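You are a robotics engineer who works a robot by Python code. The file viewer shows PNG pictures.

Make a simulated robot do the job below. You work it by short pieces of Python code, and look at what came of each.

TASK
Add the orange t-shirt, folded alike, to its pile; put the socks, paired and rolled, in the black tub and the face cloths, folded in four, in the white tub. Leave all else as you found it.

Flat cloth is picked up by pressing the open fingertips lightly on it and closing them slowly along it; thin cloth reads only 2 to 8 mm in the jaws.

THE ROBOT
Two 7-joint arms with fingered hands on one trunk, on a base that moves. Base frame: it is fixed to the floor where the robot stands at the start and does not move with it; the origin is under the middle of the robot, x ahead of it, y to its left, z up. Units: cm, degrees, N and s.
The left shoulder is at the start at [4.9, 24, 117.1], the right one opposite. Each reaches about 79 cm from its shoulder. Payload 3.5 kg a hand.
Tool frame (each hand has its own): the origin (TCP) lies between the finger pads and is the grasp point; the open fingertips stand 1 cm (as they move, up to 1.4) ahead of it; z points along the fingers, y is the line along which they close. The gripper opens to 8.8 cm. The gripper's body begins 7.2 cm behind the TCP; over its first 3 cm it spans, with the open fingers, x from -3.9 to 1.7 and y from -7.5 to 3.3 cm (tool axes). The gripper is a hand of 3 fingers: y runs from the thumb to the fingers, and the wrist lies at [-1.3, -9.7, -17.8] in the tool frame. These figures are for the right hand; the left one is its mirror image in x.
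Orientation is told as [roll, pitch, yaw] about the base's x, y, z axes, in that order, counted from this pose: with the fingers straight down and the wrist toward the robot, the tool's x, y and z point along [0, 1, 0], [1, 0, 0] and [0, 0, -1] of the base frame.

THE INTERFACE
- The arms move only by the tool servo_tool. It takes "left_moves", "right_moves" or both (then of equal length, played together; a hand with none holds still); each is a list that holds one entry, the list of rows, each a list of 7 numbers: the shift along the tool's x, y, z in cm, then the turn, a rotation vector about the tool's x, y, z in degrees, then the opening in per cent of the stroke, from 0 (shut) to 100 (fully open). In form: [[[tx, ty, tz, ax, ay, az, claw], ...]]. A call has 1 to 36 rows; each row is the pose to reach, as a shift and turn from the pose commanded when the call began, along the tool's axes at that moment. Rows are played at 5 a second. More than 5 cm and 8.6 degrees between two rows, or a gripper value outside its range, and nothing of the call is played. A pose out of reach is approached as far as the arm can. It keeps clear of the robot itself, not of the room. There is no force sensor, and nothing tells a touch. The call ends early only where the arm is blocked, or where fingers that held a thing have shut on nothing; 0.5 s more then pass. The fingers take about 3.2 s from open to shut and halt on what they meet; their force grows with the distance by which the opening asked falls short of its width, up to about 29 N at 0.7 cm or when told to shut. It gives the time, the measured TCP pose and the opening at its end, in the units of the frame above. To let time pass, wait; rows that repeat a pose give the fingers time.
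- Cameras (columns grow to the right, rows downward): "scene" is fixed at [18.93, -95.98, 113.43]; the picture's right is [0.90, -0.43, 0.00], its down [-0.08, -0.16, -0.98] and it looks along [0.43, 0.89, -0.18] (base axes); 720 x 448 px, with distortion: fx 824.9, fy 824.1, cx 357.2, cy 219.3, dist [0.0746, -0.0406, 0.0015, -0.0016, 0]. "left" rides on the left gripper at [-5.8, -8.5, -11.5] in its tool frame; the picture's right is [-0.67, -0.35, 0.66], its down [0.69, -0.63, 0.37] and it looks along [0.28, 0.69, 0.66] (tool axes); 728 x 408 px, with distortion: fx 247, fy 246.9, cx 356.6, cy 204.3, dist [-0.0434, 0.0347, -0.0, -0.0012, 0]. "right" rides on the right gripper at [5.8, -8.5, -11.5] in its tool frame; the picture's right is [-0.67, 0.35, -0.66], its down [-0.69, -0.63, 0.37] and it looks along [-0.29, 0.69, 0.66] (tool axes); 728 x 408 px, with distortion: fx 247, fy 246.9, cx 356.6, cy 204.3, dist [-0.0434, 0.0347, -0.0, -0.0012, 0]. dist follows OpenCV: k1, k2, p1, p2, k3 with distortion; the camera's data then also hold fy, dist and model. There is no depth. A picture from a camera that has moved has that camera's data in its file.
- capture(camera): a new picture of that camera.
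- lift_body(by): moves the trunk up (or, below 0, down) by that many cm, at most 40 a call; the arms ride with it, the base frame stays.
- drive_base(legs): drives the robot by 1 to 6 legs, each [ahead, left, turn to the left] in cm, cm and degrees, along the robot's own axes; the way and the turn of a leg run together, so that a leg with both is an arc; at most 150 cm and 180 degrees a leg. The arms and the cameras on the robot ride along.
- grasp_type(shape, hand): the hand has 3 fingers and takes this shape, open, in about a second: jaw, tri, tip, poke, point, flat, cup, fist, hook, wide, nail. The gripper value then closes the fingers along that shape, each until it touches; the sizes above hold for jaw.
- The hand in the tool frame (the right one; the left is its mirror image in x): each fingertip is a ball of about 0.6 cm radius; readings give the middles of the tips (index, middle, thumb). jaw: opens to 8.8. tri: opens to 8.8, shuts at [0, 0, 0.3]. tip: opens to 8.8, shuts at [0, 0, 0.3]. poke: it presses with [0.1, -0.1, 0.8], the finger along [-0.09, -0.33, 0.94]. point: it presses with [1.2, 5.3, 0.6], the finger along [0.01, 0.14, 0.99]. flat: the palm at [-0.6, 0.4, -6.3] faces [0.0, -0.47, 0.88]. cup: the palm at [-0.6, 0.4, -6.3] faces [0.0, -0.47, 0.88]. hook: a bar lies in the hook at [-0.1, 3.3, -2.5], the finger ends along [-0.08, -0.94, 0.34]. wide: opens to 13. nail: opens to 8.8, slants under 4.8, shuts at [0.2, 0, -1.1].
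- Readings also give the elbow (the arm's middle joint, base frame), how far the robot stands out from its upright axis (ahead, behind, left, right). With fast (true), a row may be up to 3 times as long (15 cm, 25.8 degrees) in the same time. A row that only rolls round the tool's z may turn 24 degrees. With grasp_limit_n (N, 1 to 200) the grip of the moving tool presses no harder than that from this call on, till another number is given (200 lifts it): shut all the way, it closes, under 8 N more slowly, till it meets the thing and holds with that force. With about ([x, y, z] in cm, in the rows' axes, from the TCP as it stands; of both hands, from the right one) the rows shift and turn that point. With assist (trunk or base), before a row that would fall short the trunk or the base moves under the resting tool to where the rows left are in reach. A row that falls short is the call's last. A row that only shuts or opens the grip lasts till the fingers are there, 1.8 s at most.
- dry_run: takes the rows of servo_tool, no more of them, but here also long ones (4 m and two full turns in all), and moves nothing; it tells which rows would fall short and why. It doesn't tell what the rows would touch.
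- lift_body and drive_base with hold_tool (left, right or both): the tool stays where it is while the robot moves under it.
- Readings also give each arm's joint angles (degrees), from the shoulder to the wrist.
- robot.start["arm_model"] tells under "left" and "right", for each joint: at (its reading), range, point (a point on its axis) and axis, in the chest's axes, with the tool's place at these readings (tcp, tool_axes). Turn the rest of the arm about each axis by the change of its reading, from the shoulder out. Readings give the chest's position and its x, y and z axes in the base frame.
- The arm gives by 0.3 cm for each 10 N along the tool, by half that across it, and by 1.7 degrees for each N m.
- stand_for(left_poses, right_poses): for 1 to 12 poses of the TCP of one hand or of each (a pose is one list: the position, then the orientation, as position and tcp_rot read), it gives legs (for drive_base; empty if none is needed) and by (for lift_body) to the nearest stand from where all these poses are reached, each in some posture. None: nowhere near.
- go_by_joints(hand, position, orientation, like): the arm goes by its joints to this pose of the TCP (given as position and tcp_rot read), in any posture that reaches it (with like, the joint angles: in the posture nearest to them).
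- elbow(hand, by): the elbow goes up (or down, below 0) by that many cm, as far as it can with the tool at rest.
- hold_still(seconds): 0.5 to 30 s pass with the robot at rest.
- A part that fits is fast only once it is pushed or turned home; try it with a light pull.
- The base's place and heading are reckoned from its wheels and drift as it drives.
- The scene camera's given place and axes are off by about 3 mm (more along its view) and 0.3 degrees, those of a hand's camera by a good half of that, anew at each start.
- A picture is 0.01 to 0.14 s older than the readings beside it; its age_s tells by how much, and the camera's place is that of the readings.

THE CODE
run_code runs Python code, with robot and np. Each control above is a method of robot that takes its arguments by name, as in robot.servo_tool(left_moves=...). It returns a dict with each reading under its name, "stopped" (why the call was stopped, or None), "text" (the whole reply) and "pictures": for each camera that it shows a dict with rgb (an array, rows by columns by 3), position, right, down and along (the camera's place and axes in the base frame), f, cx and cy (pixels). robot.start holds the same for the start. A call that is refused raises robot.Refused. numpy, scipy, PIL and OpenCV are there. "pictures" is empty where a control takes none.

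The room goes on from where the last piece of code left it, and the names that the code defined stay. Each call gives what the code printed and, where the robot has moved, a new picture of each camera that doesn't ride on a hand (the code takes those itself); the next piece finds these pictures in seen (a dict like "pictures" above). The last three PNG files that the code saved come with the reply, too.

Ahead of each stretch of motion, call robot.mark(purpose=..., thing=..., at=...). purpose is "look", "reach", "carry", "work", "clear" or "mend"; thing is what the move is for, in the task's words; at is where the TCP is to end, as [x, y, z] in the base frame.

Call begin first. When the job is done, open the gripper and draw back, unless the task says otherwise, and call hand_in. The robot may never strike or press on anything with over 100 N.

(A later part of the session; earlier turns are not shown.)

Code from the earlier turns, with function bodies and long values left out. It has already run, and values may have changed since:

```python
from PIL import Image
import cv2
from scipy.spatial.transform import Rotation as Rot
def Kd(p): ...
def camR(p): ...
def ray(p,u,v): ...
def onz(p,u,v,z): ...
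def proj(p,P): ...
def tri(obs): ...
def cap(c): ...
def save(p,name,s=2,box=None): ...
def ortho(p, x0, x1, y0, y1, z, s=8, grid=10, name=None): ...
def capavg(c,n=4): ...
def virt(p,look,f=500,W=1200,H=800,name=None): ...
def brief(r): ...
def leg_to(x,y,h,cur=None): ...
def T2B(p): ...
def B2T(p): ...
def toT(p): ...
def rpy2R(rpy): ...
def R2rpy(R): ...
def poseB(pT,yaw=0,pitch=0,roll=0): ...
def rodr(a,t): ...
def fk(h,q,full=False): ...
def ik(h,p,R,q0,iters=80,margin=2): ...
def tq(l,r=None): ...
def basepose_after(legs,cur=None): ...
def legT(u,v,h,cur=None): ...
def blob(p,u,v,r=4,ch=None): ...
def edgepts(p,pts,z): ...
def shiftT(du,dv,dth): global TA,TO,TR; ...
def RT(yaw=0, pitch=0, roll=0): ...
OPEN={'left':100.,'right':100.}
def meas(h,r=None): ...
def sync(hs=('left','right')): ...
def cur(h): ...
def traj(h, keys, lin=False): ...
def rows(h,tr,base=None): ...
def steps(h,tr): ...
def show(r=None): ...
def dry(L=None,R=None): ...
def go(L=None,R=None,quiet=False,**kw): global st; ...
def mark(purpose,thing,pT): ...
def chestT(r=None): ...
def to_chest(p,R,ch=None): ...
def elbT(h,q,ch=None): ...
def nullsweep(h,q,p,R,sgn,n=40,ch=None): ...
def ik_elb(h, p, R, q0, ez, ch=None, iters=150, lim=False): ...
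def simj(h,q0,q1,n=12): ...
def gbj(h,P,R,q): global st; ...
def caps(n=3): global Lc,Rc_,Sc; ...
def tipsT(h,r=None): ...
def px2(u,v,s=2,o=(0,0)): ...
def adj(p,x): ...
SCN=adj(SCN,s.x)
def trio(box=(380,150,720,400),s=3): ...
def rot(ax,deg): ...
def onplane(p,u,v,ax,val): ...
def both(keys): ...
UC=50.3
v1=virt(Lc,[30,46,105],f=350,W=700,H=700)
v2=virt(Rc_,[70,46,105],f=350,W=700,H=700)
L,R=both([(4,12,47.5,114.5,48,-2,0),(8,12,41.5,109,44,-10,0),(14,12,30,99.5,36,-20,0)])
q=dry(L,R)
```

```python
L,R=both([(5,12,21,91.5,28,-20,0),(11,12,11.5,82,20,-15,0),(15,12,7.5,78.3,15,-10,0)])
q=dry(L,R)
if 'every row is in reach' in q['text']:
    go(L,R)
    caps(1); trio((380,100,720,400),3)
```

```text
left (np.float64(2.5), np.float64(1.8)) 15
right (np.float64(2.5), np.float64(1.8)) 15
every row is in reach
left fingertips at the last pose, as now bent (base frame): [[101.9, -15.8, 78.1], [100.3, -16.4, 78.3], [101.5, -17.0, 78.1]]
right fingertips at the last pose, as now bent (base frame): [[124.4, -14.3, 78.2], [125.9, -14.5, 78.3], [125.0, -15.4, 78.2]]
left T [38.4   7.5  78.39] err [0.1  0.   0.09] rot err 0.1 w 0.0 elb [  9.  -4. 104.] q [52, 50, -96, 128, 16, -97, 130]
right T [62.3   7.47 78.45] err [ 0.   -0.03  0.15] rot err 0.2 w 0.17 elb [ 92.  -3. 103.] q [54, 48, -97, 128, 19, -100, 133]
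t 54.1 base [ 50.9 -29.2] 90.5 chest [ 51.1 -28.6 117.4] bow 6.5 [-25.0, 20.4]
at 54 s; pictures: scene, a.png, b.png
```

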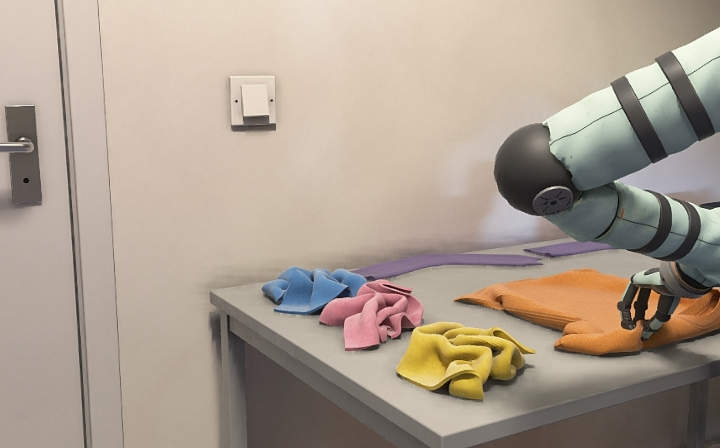

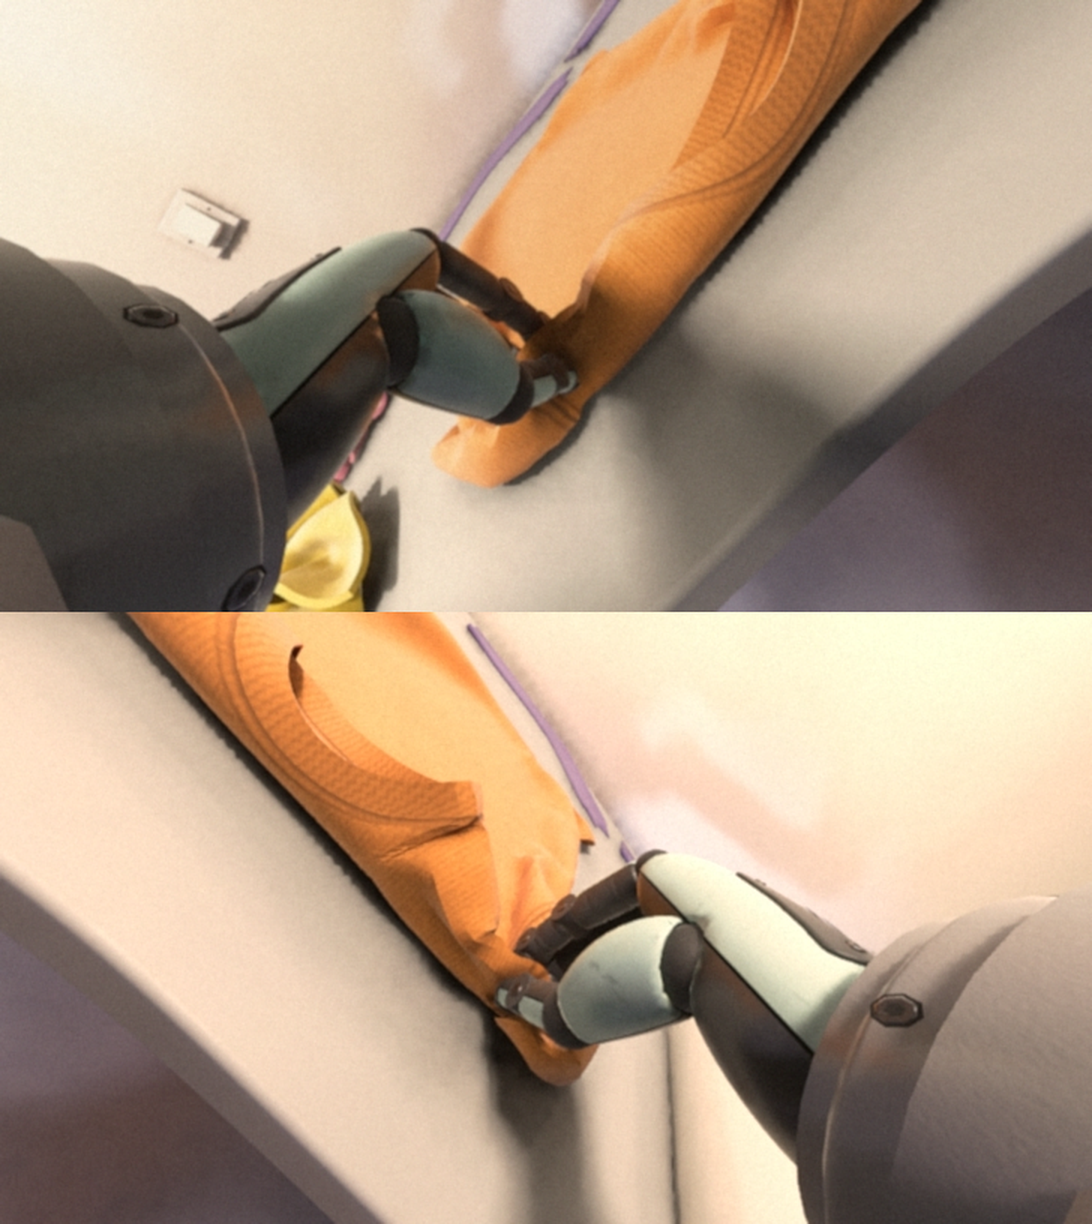

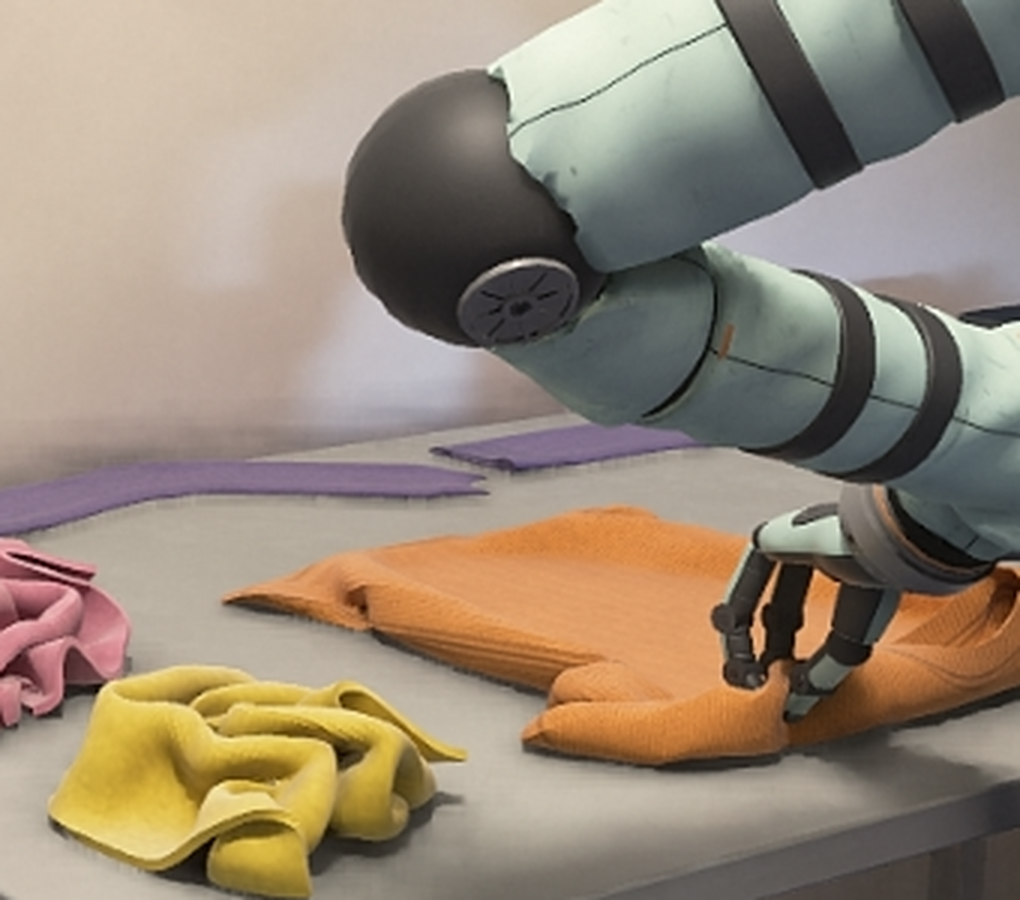

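```python
mark('clear','orange t-shirt',[33,6,102])
L,R=both([(4,12,5.8,78.6,12,-10,28),(7,12,4.0,81,8,-8,40),(16,17,7,102,-5,0,60)])
q=dry(L,R)
def plan(x0=15,x1=85,y0=-5,y1=55,z=76.4,s=10,name='c.png',cams=None,grid=5):
    ims=[ortho(p,x0,x1,y0,y1,z,s=s,grid=grid) for p in (cams or (Lc,Rc_))]
    Image.fromarray(np.hstack(ims)).save(name)
if 'every row is in reach' in q['text']:
    go(L,R)
    caps(2); trio((380,150,720,400),3); plan()
```

```text
left (np.float64(3.6), np.float64(1.7)) 16
right (np.float64(3.6), np.float64(1.7)) 16
left hand would fall short: row 12, 13, 14, 15, 16 (row 12: joint 4 at its end (1 is at the shoulder); short by 2.1 cm and 1.0 degrees; another posture of the arm reaches the last pose; with assist the robot looks for a place from which the rows are in reach)
right hand would fall short: row 12, 13, 14, 15, 16 (row 12: joint 4 at its end (1 is at the shoulder); short by 2.0 cm and 1.0 degrees; another posture of the arm reaches the last pose; with assist the robot looks for a place from which the rows are in reach)
left fingertips at the last pose, as now bent (base frame): [[96.9, -16.7, 101.5], [95.3, -17.5, 101.9], [96.7, -17.9, 101.9]]
right fingertips at the last pose, as now bent (base frame): [[129.6, -14.4, 101.6], [131.0, -14.7, 101.9], [129.9, -15.5, 102.0]]
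at 54 s; pictures: scene
```

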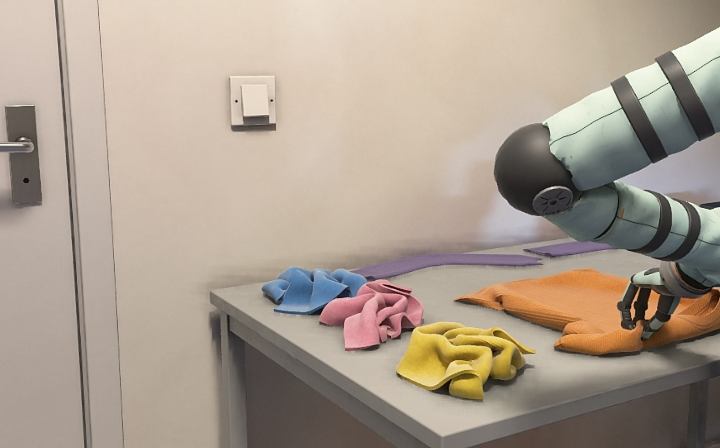

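```python
L,R=both([(4,12,5.8,78.6,12,-10,28),(7,12,4.2,81,6,-8,40),(16,14,9,100,-20,0,60)])
q=dry(L,R)
if 'every row is in reach' in q['text']:
    go(L,R)
    caps(2); trio((380,150,720,400),3); plan()
```

```text
left (np.float64(3.3), np.float64(3.0)) 16
right (np.float64(3.3), np.float64(3.0)) 16
every row is in reach
left fingertips at the last pose, as now bent (base frame): [[99.7, -14.6, 99.3], [98.2, -15.3, 99.8], [99.5, -15.7, 100.0]]
right fingertips at the last pose, as now bent (base frame): [[126.4, -12.7, 99.4], [127.9, -13.0, 99.8], [126.8, -13.7, 100.1]]
left T [36.41  9.01 99.88] err [ 0.11  0.01 -0.12] rot err 0.2 w 5.1 elb [  7.  -1. 121.] q [84, 66, -69, 131, 109, -103, 116]
right T [ 64.29   9.02 100.15] err [-0.01  0.02  0.15] rot err 0.1 w 5.15 elb [ 94.   1. 121.] q [84, 64, -68, 131, 111, -106, 120]
t 58.6 base [ 50.9 -29.2] 90.5 chest [ 51.1 -28.5 117.5] bow 6.5 [-25.0, 20.4]
at 59 s; pictures: scene, a.png, b.png, c.png
```

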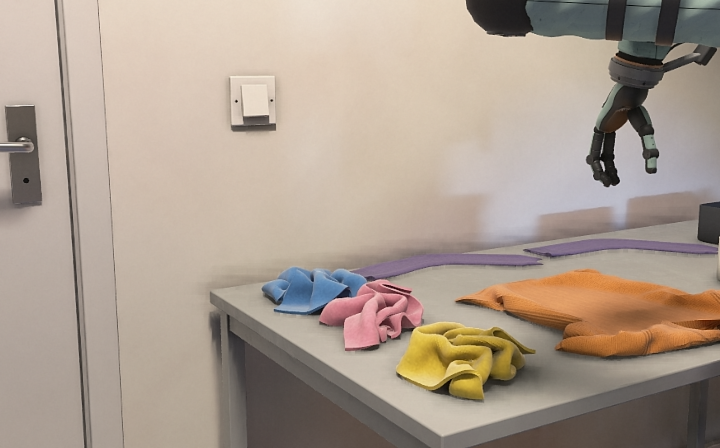

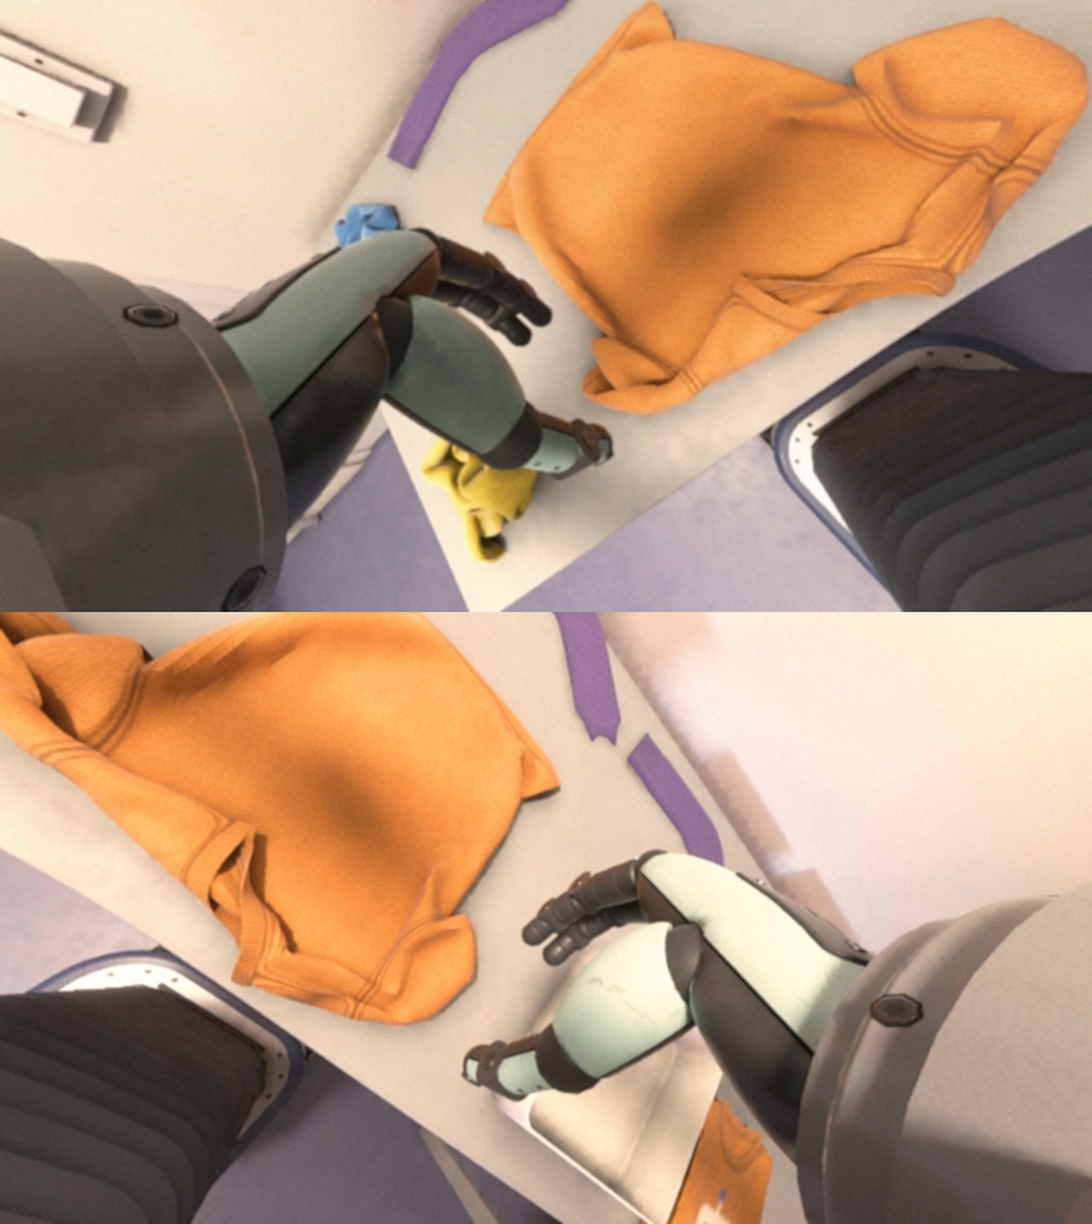

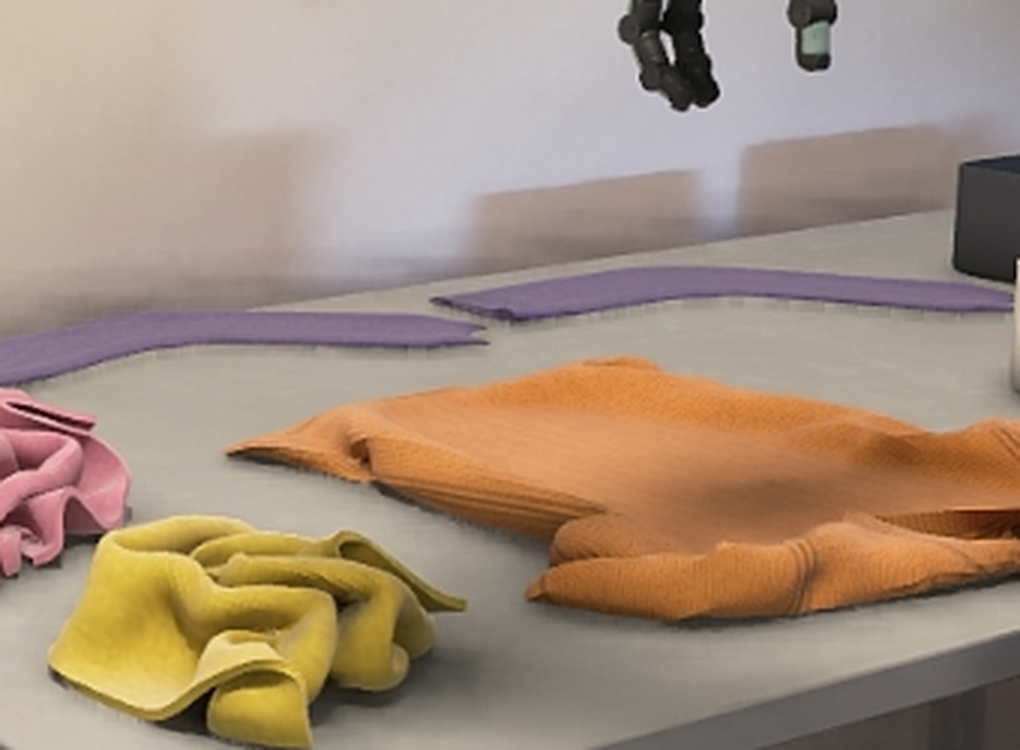

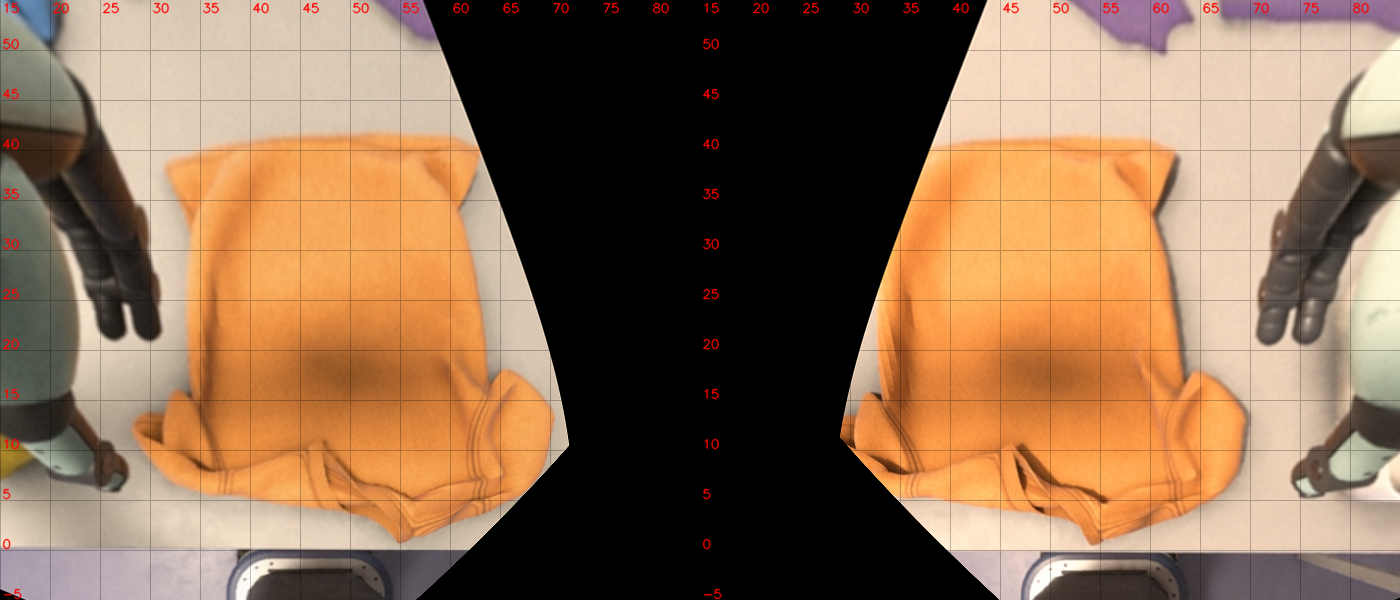

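```python
caps(5)
def enh(im,clip=2.5):
    lab=cv2.cvtColor(im,cv2.COLOR_RGB2LAB); lab[...,0]=cv2.createCLAHE(clip,(4,4)).apply(lab[...,0]); return cv2.cvtColor(lab,cv2.COLOR_LAB2RGB)
def plan(x0=15,x1=85,y0=-5,y1=55,z=76.4,s=10,name='c.png',cams=None,grid=5,e=True,vert=False):
    ims=[]
    for p in (cams or (Lc,Rc_)):
        q=dict(p)
        if e: q['rgb']=enh(p['rgb'])
        ims.append(ortho(q,x0,x1,y0,y1,z,s=s,grid=grid))
    Image.fromarray(np.vstack(ims) if vert else np.hstack(ims)).save(name)
plan(24,50,-1,25,77.5,s=28,name='a.png')
plan(50,76,-1,25,77.5,s=28,name='b.png')
save(Sc,'c.png',5,(440,250,720,380))
```

```text
at 59 s; pictures: a.png, b.png, c.png
```

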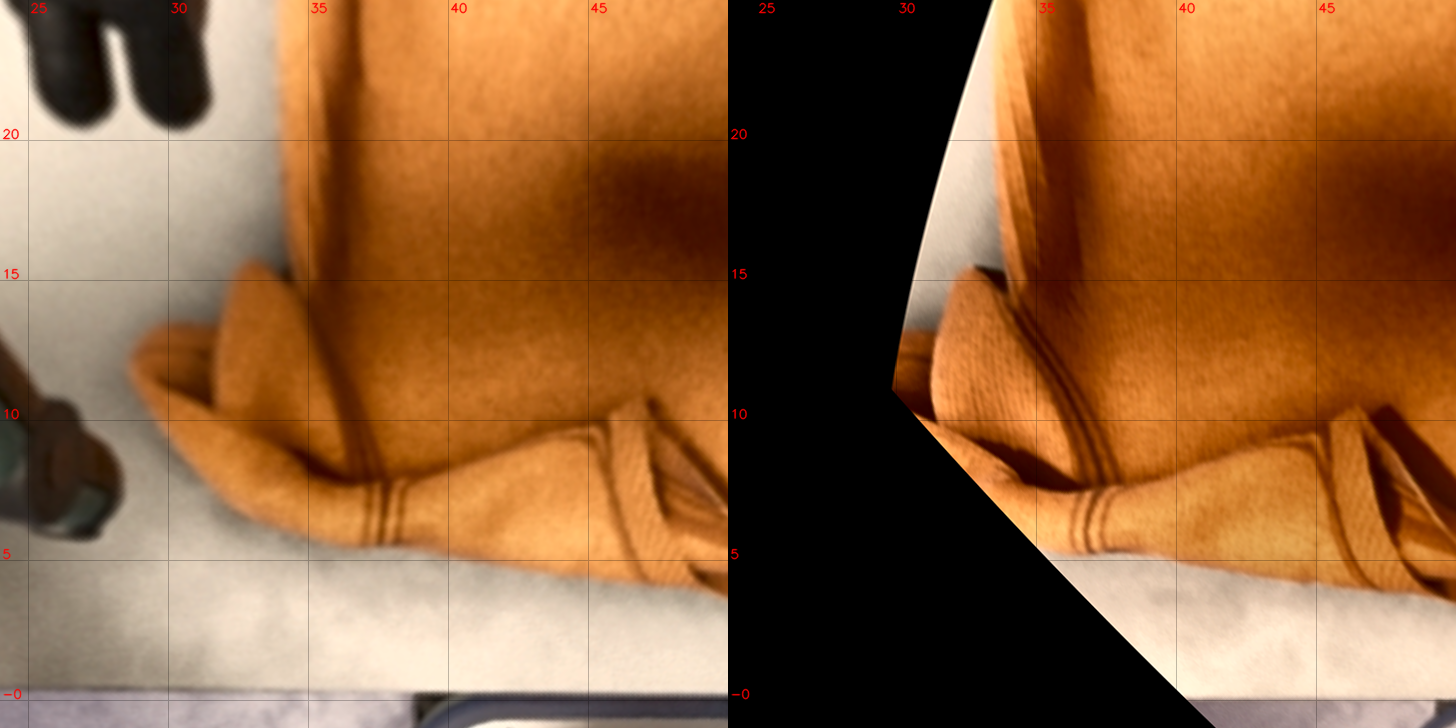

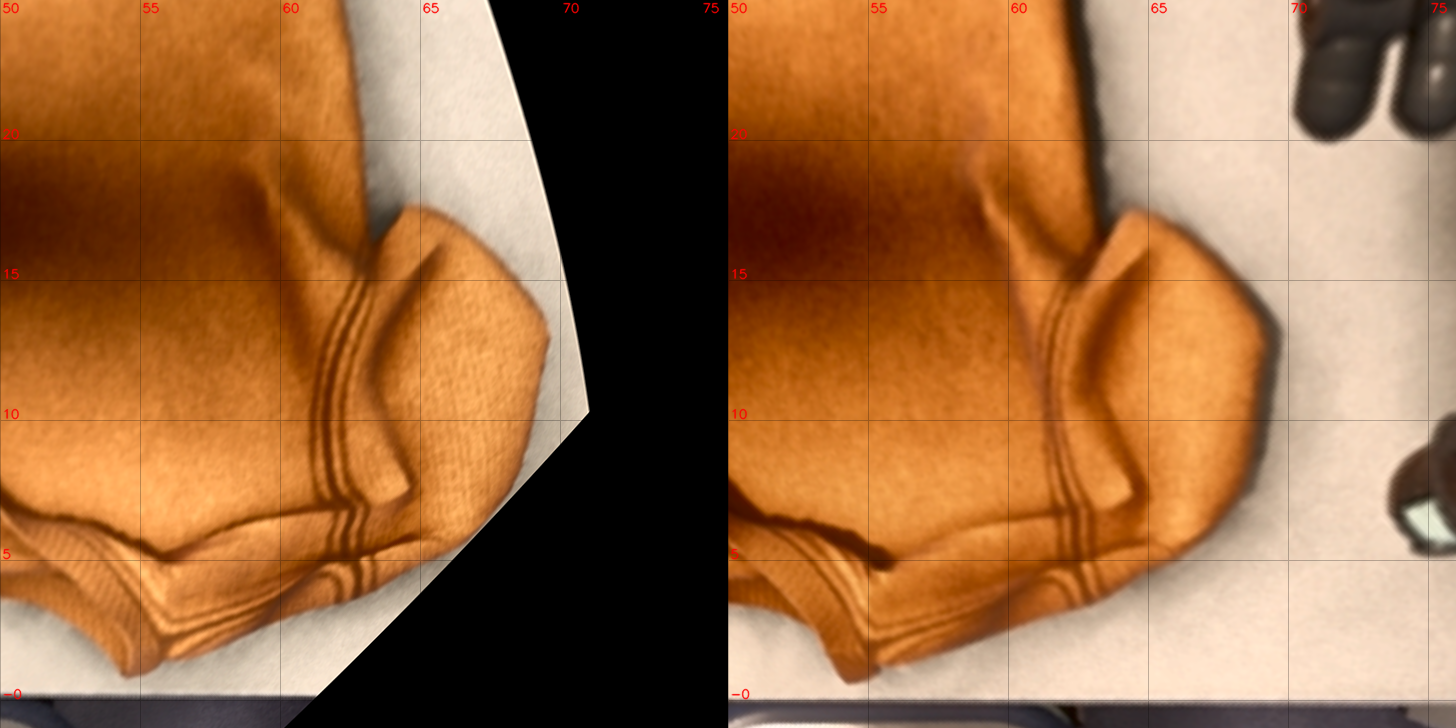

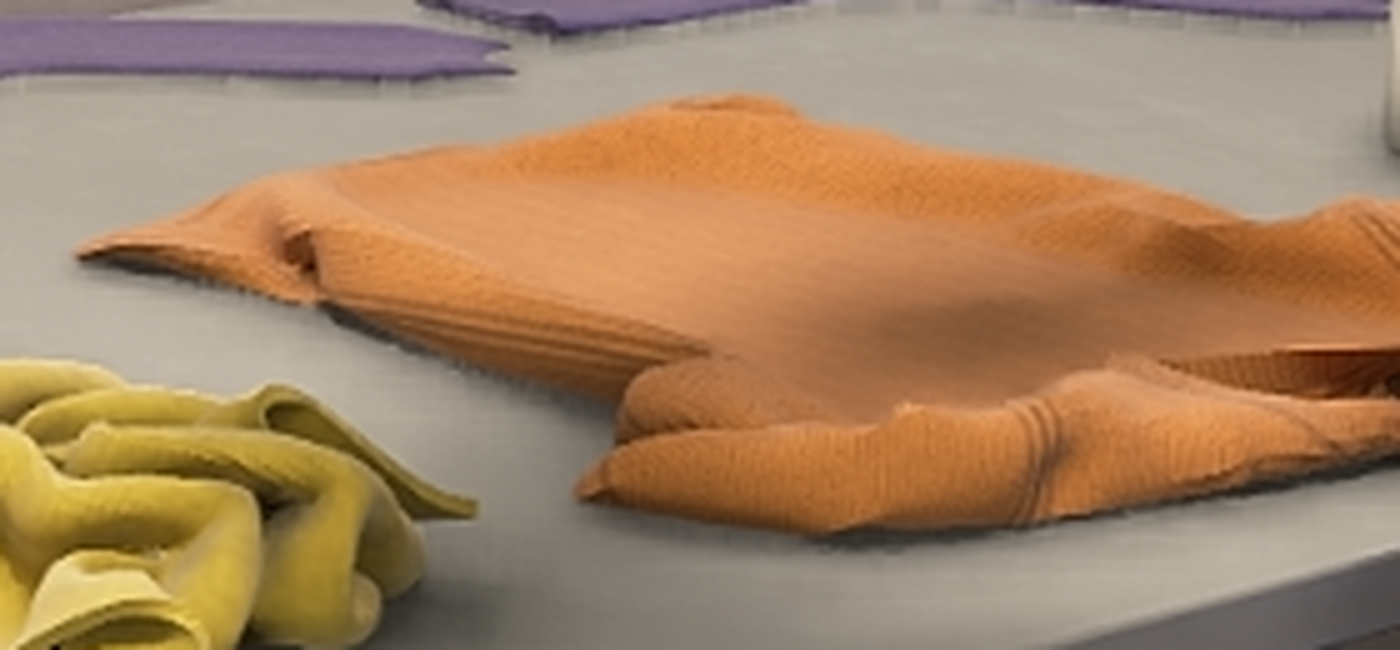

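```python
v1=virt(Lc,[51,-12,45],f=420,W=700,H=700); v2=virt(Rc_,[51,-12,45],f=420,W=700,H=700)
Image.fromarray(np.hstack([enh(v1['rgb'],5),enh(v2['rgb'],5)])).save('a.png')
ims=[]
for z in (25,50,70):
    ims.append(np.hstack([ortho(dict(p,rgb=enh(p['rgb'],6)),20,80,-35,5,z,s=9,grid=5) for p in (Lc,Rc_)]))
Image.fromarray(np.vstack(ims)).save('b.png')
```

```text
at 59 s; pictures: a.png, b.png
```

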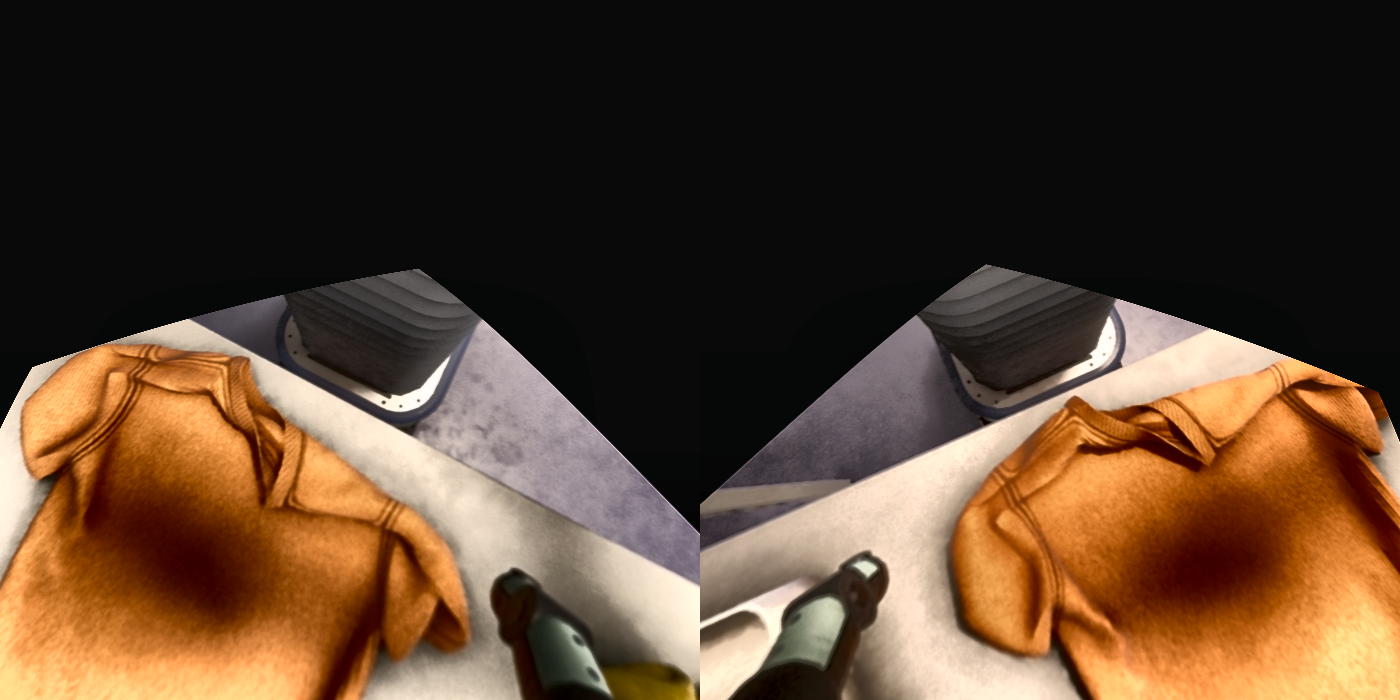

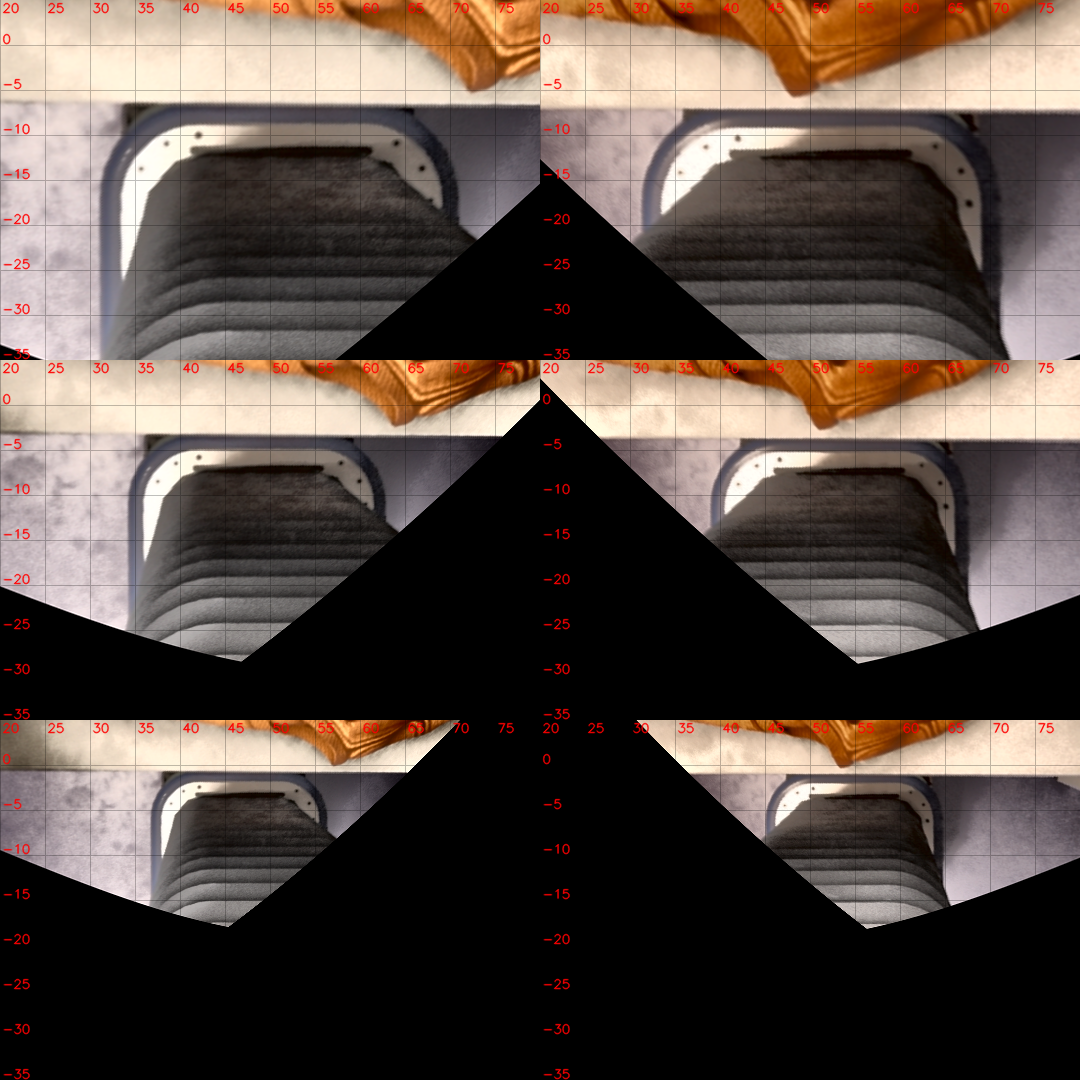

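```python
def pinch(h,keys_to_hover,P,R,op,z=76.75,nd=5,ncl=None):
    t=keys_to_hover[-1][0] if keys_to_hover else 0
    ks=list(keys_to_hover)+[(t+nd-2,[P[0],P[1],z+1.2],R,op),(t+nd,[P[0],P[1],z],R,op)]
    return traj(h,ks)
def shut(hs=('left','right'),n=None):
    n=n or int(max(OPEN[h] for h in hs)/9)+2
    return go(*[traj(h,[(n,None,None,0)]) if h in hs else None for h in ('left','right')])
L=pinch('left',[(9,[29.4,11.7,83],RT(-45),42)],[29.4,11.7],RT(-45),42,z=76.65)
R=pinch('right',[(11,[67.6,9.8,83],RT(85),55)],[67.6,9.8],RT(85),55,z=76.85)
q=dry(L+[L[-1]]*2,R)
if 'every row is in reach' in q['text']:
    mark('mend','orange t-shirt',[29.4,11.7,76.7])
    go(L,R); shut()
    caps(1); trio((380,150,720,400),3)
```

```text
left (np.float64(2.4), np.float64(5.4)) 16
right (np.float64(1.8), np.float64(7.9)) 16
every row is in reach
left fingertips at the last pose, as now bent (base frame): [[94.6, -11.0, 76.4], [93.6, -10.1, 76.4], [90.1, -15.6, 76.5]]
right fingertips at the last pose, as now bent (base frame): [[127.1, -12.9, 76.6], [127.2, -11.5, 76.6], [133.7, -12.5, 76.7]]
left T [29.53 11.71 77.05] err [0.13 0.01 0.4 ] rot err 0.6 w 3.72 elb [  2. -11. 107.] q [37, 68, -64, 112, 56, -37, 28]
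right T [67.62  9.7  77.19] err [ 0.02 -0.1   0.34] rot err 0.5 w 4.9 elb [ 97.  -9. 103.] q [36, 57, -55, 104, 100, -56, -32]
t 62.1 base [ 50.9 -29.2] 90.5 chest [ 51.1 -28.8 117.5] bow 6.3 [-25.0, 20.4]
left T [29.51 11.73 76.96] err [0.11 0.03 0.31] rot err 0.3 w 0.53 elb [  2. -11. 107.] q [37, 68, -64, 112, 56, -37, 29]
right T [67.62  9.73 77.1 ] err [ 0.02 -0.07  0.25] rot err 0.4 w 0.64 elb [ 97.  -9. 103.] q [36, 57, -55, 105, 100, -56, -32]
t 65.1 base [ 50.9 -29.2] 90.5 chest [ 51.1 -28.7 117.5] bow 6.4 [-25.0, 20.4]
at 65 s; pictures: scene, a.png, b.png
```

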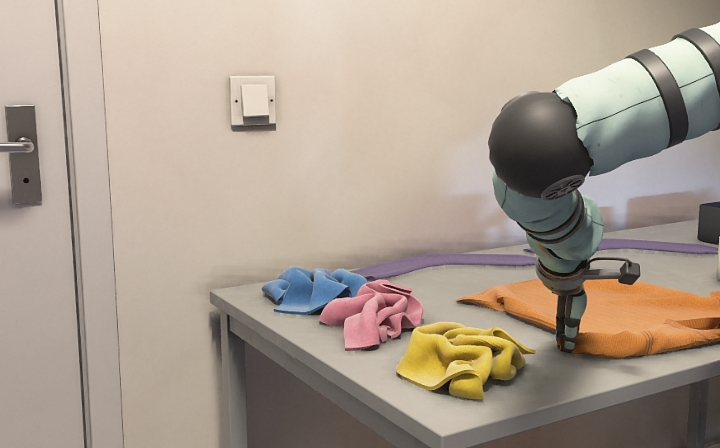

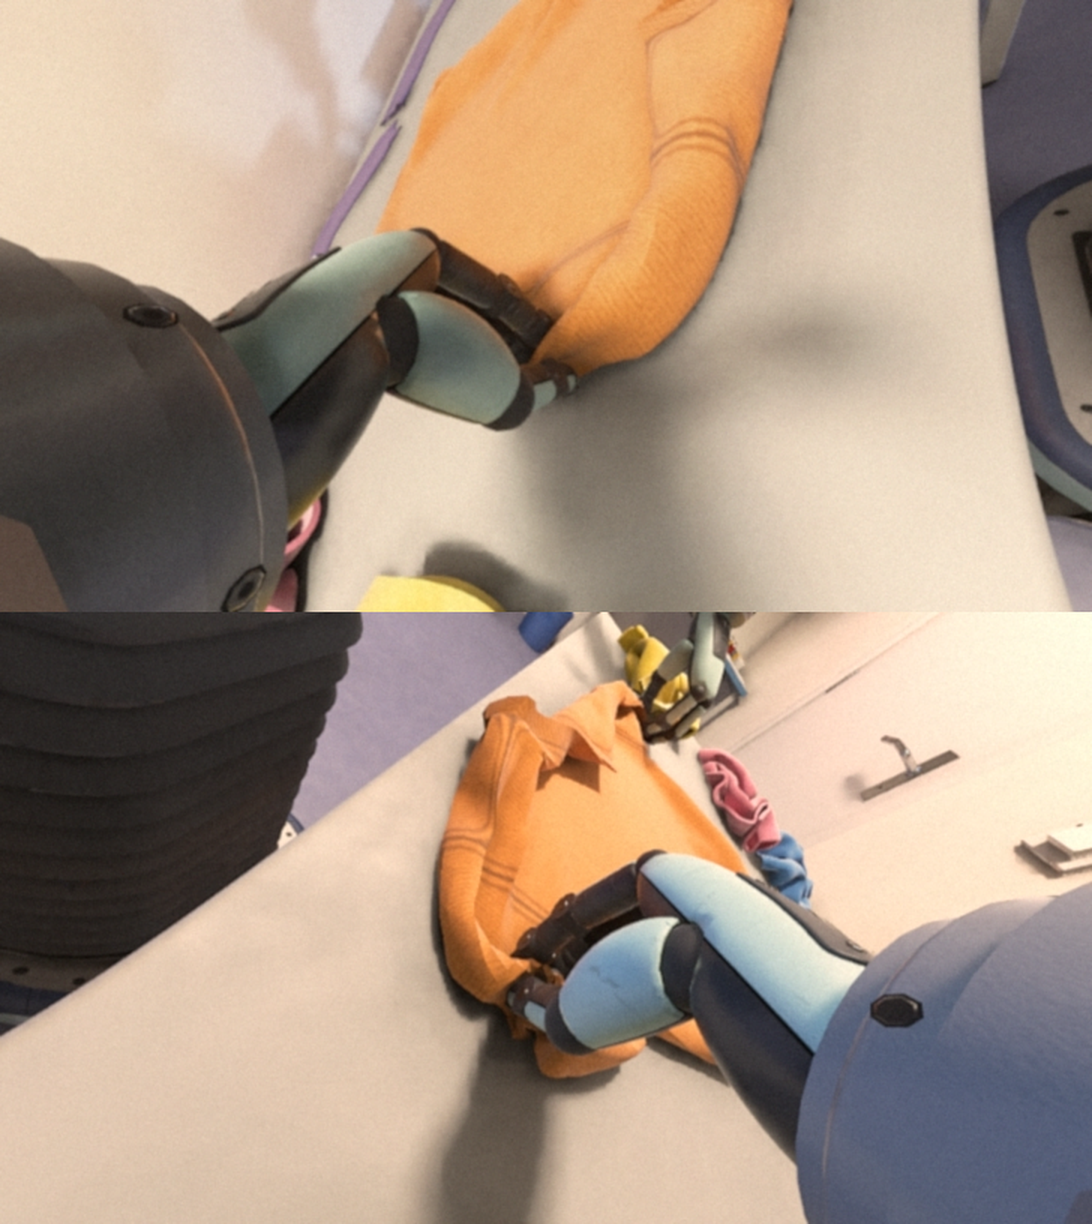

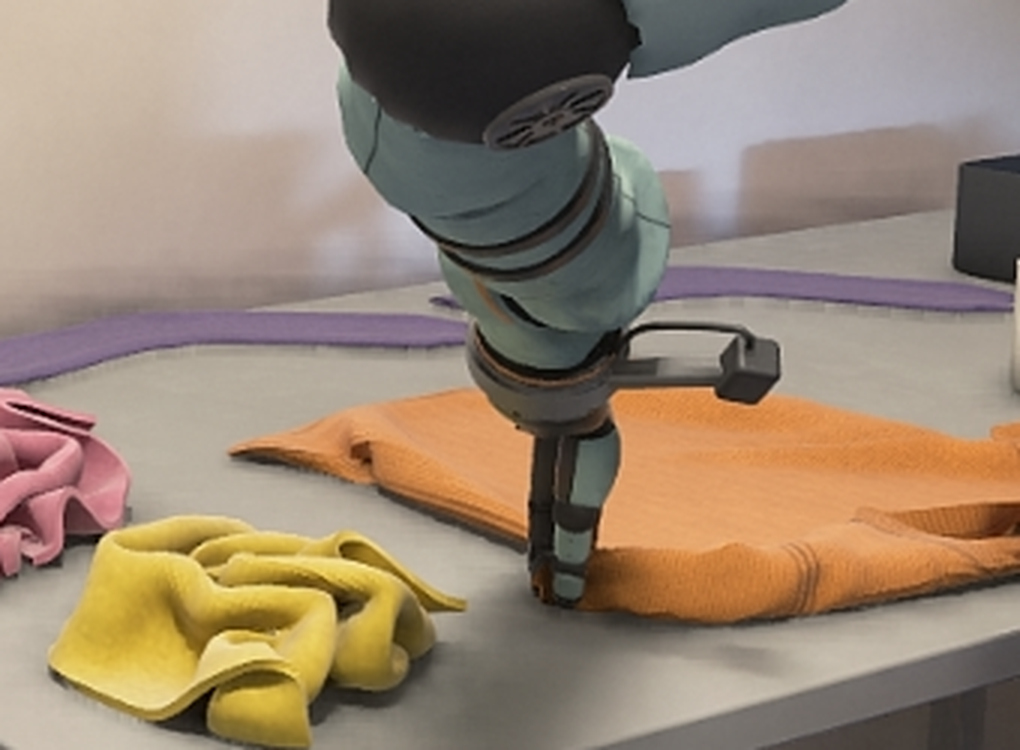

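```python
mark('mend','orange t-shirt',[26,13,86])
L=traj('left',[(3,[28.8,11.9,80],None,0),(9,[26.3,13,87],RT(-65),0)])
R=traj('right',[(3,[68,9.9,80],None,0),(9,[70.3,11,87],RT(85),0)])
go(L,R); caps(1); trio((380,150,720,400),3)
```

```text
left T [26.35 13.01 87.02] err [0.05 0.01 0.02] rot err 0.3 w 0.39 elb [ -0. -11. 116.] q [53, 81, -67, 114, 108, -41, -20]
right T [70.29 11.01 87.1 ] err [-0.01  0.01  0.1 ] rot err 0.4 w 0.17 elb [100.  -9. 110.] q [43, 69, -50, 113, 113, -63, -27]
t 67.5 base [ 50.9 -29.2] 90.5 chest [ 51.1 -28.6 117.5] bow 6.5 [-25.0, 20.4]
at 68 s; pictures: scene, a.png, b.png
```

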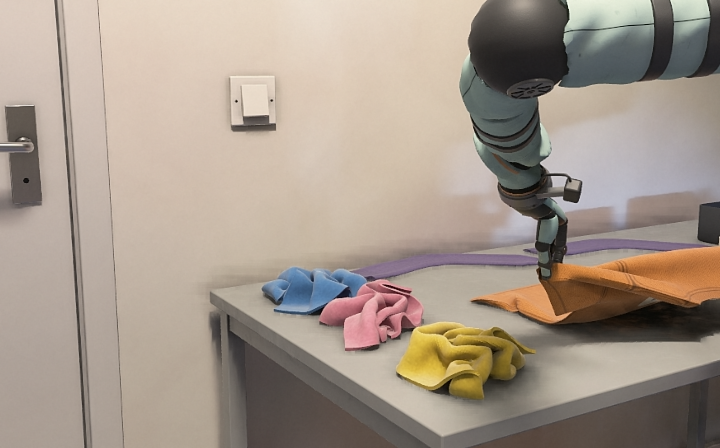

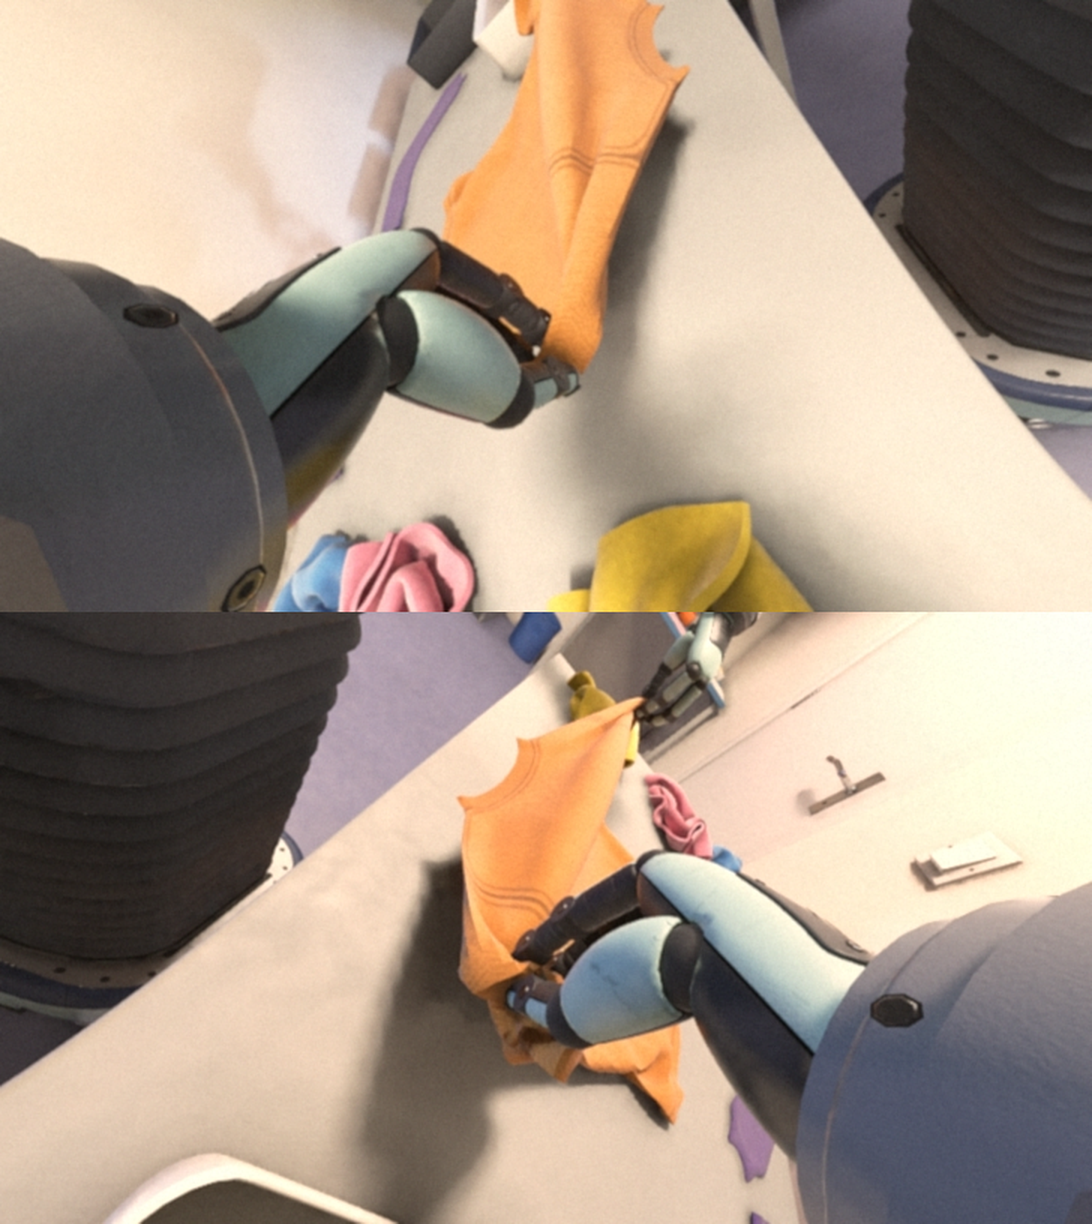

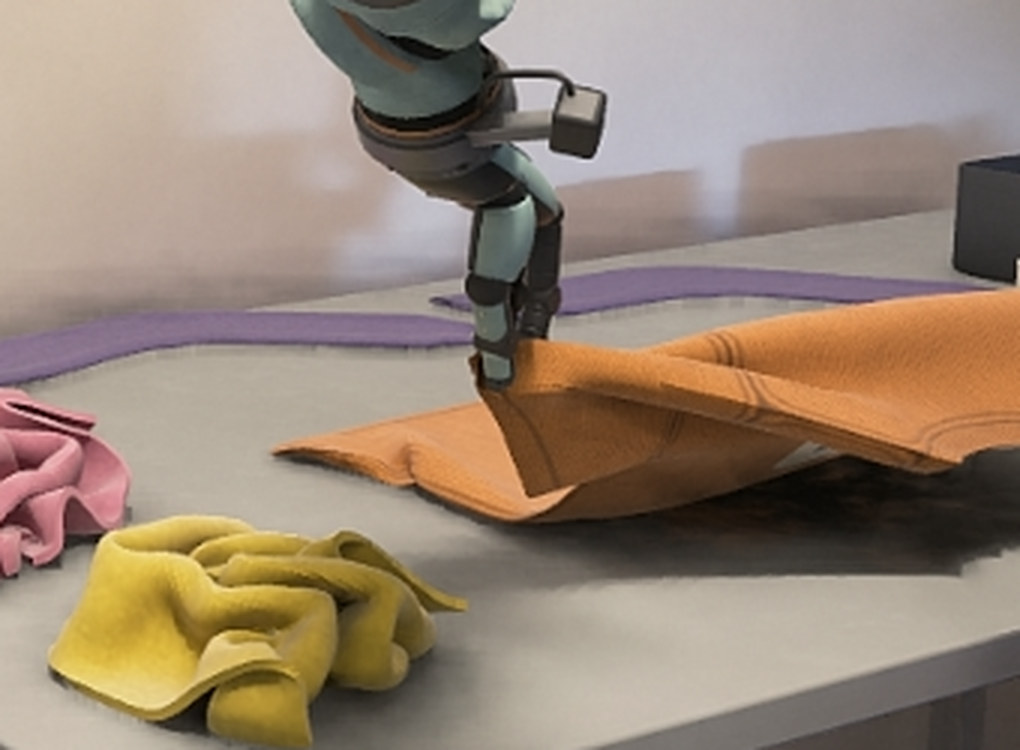

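```python
mark('mend','orange t-shirt',[25.5,9.5,77.8])
L=traj('left',[(7,[25.8,9.5,77.9],RT(-65),0),(10,[25.2,9.5,78.0],None,25),(13,[25,10,82],None,35),(24,[33,14,100],RT(0,-20),55)])
R=traj('right',[(7,[70.8,7.5,77.9],RT(85),0),(10,[71.2,7.5,78.0],None,28),(13,[71,8,82],None,38),(24,[66,14,100],RT(0,-20),55)])
q=dry(L,R)
if 'every row is in reach' in q['text']:
    go(L,R); caps(3); trio((380,150,720,400),3); plan()
```

```text
left (np.float64(2.3), np.float64(6.2)) 24
right (np.float64(2.3), np.float64(7.9)) 24
every row is in reach
left fingertips at the last pose, as now bent (base frame): [[96.2, -9.9, 99.5], [94.6, -10.2, 99.6], [95.8, -11.0, 100.1]]
right fingertips at the last pose, as now bent (base frame): [[127.8, -7.7, 99.4], [129.4, -7.6, 99.7], [128.5, -8.4, 100.1]]
left T [33.06 13.98 99.96] err [ 0.06 -0.02 -0.04] rot err 0.5 w 4.76 elb [  6.  -2. 123.] q [87, 70, -74, 121, 108, -95, 101]
right T [ 66.03  14.04 100.13] err [0.03 0.04 0.13] rot err 0.1 w 4.68 elb [ 94.   0. 120.] q [82, 64, -66, 120, 109, -104, 108]
t 73.0 base [ 50.9 -29.2] 90.5 chest [ 51.1 -28.5 117.5] bow 6.5 [-25.0, 20.4]
at 73 s; pictures: scene, a.png, b.png, c.png
```

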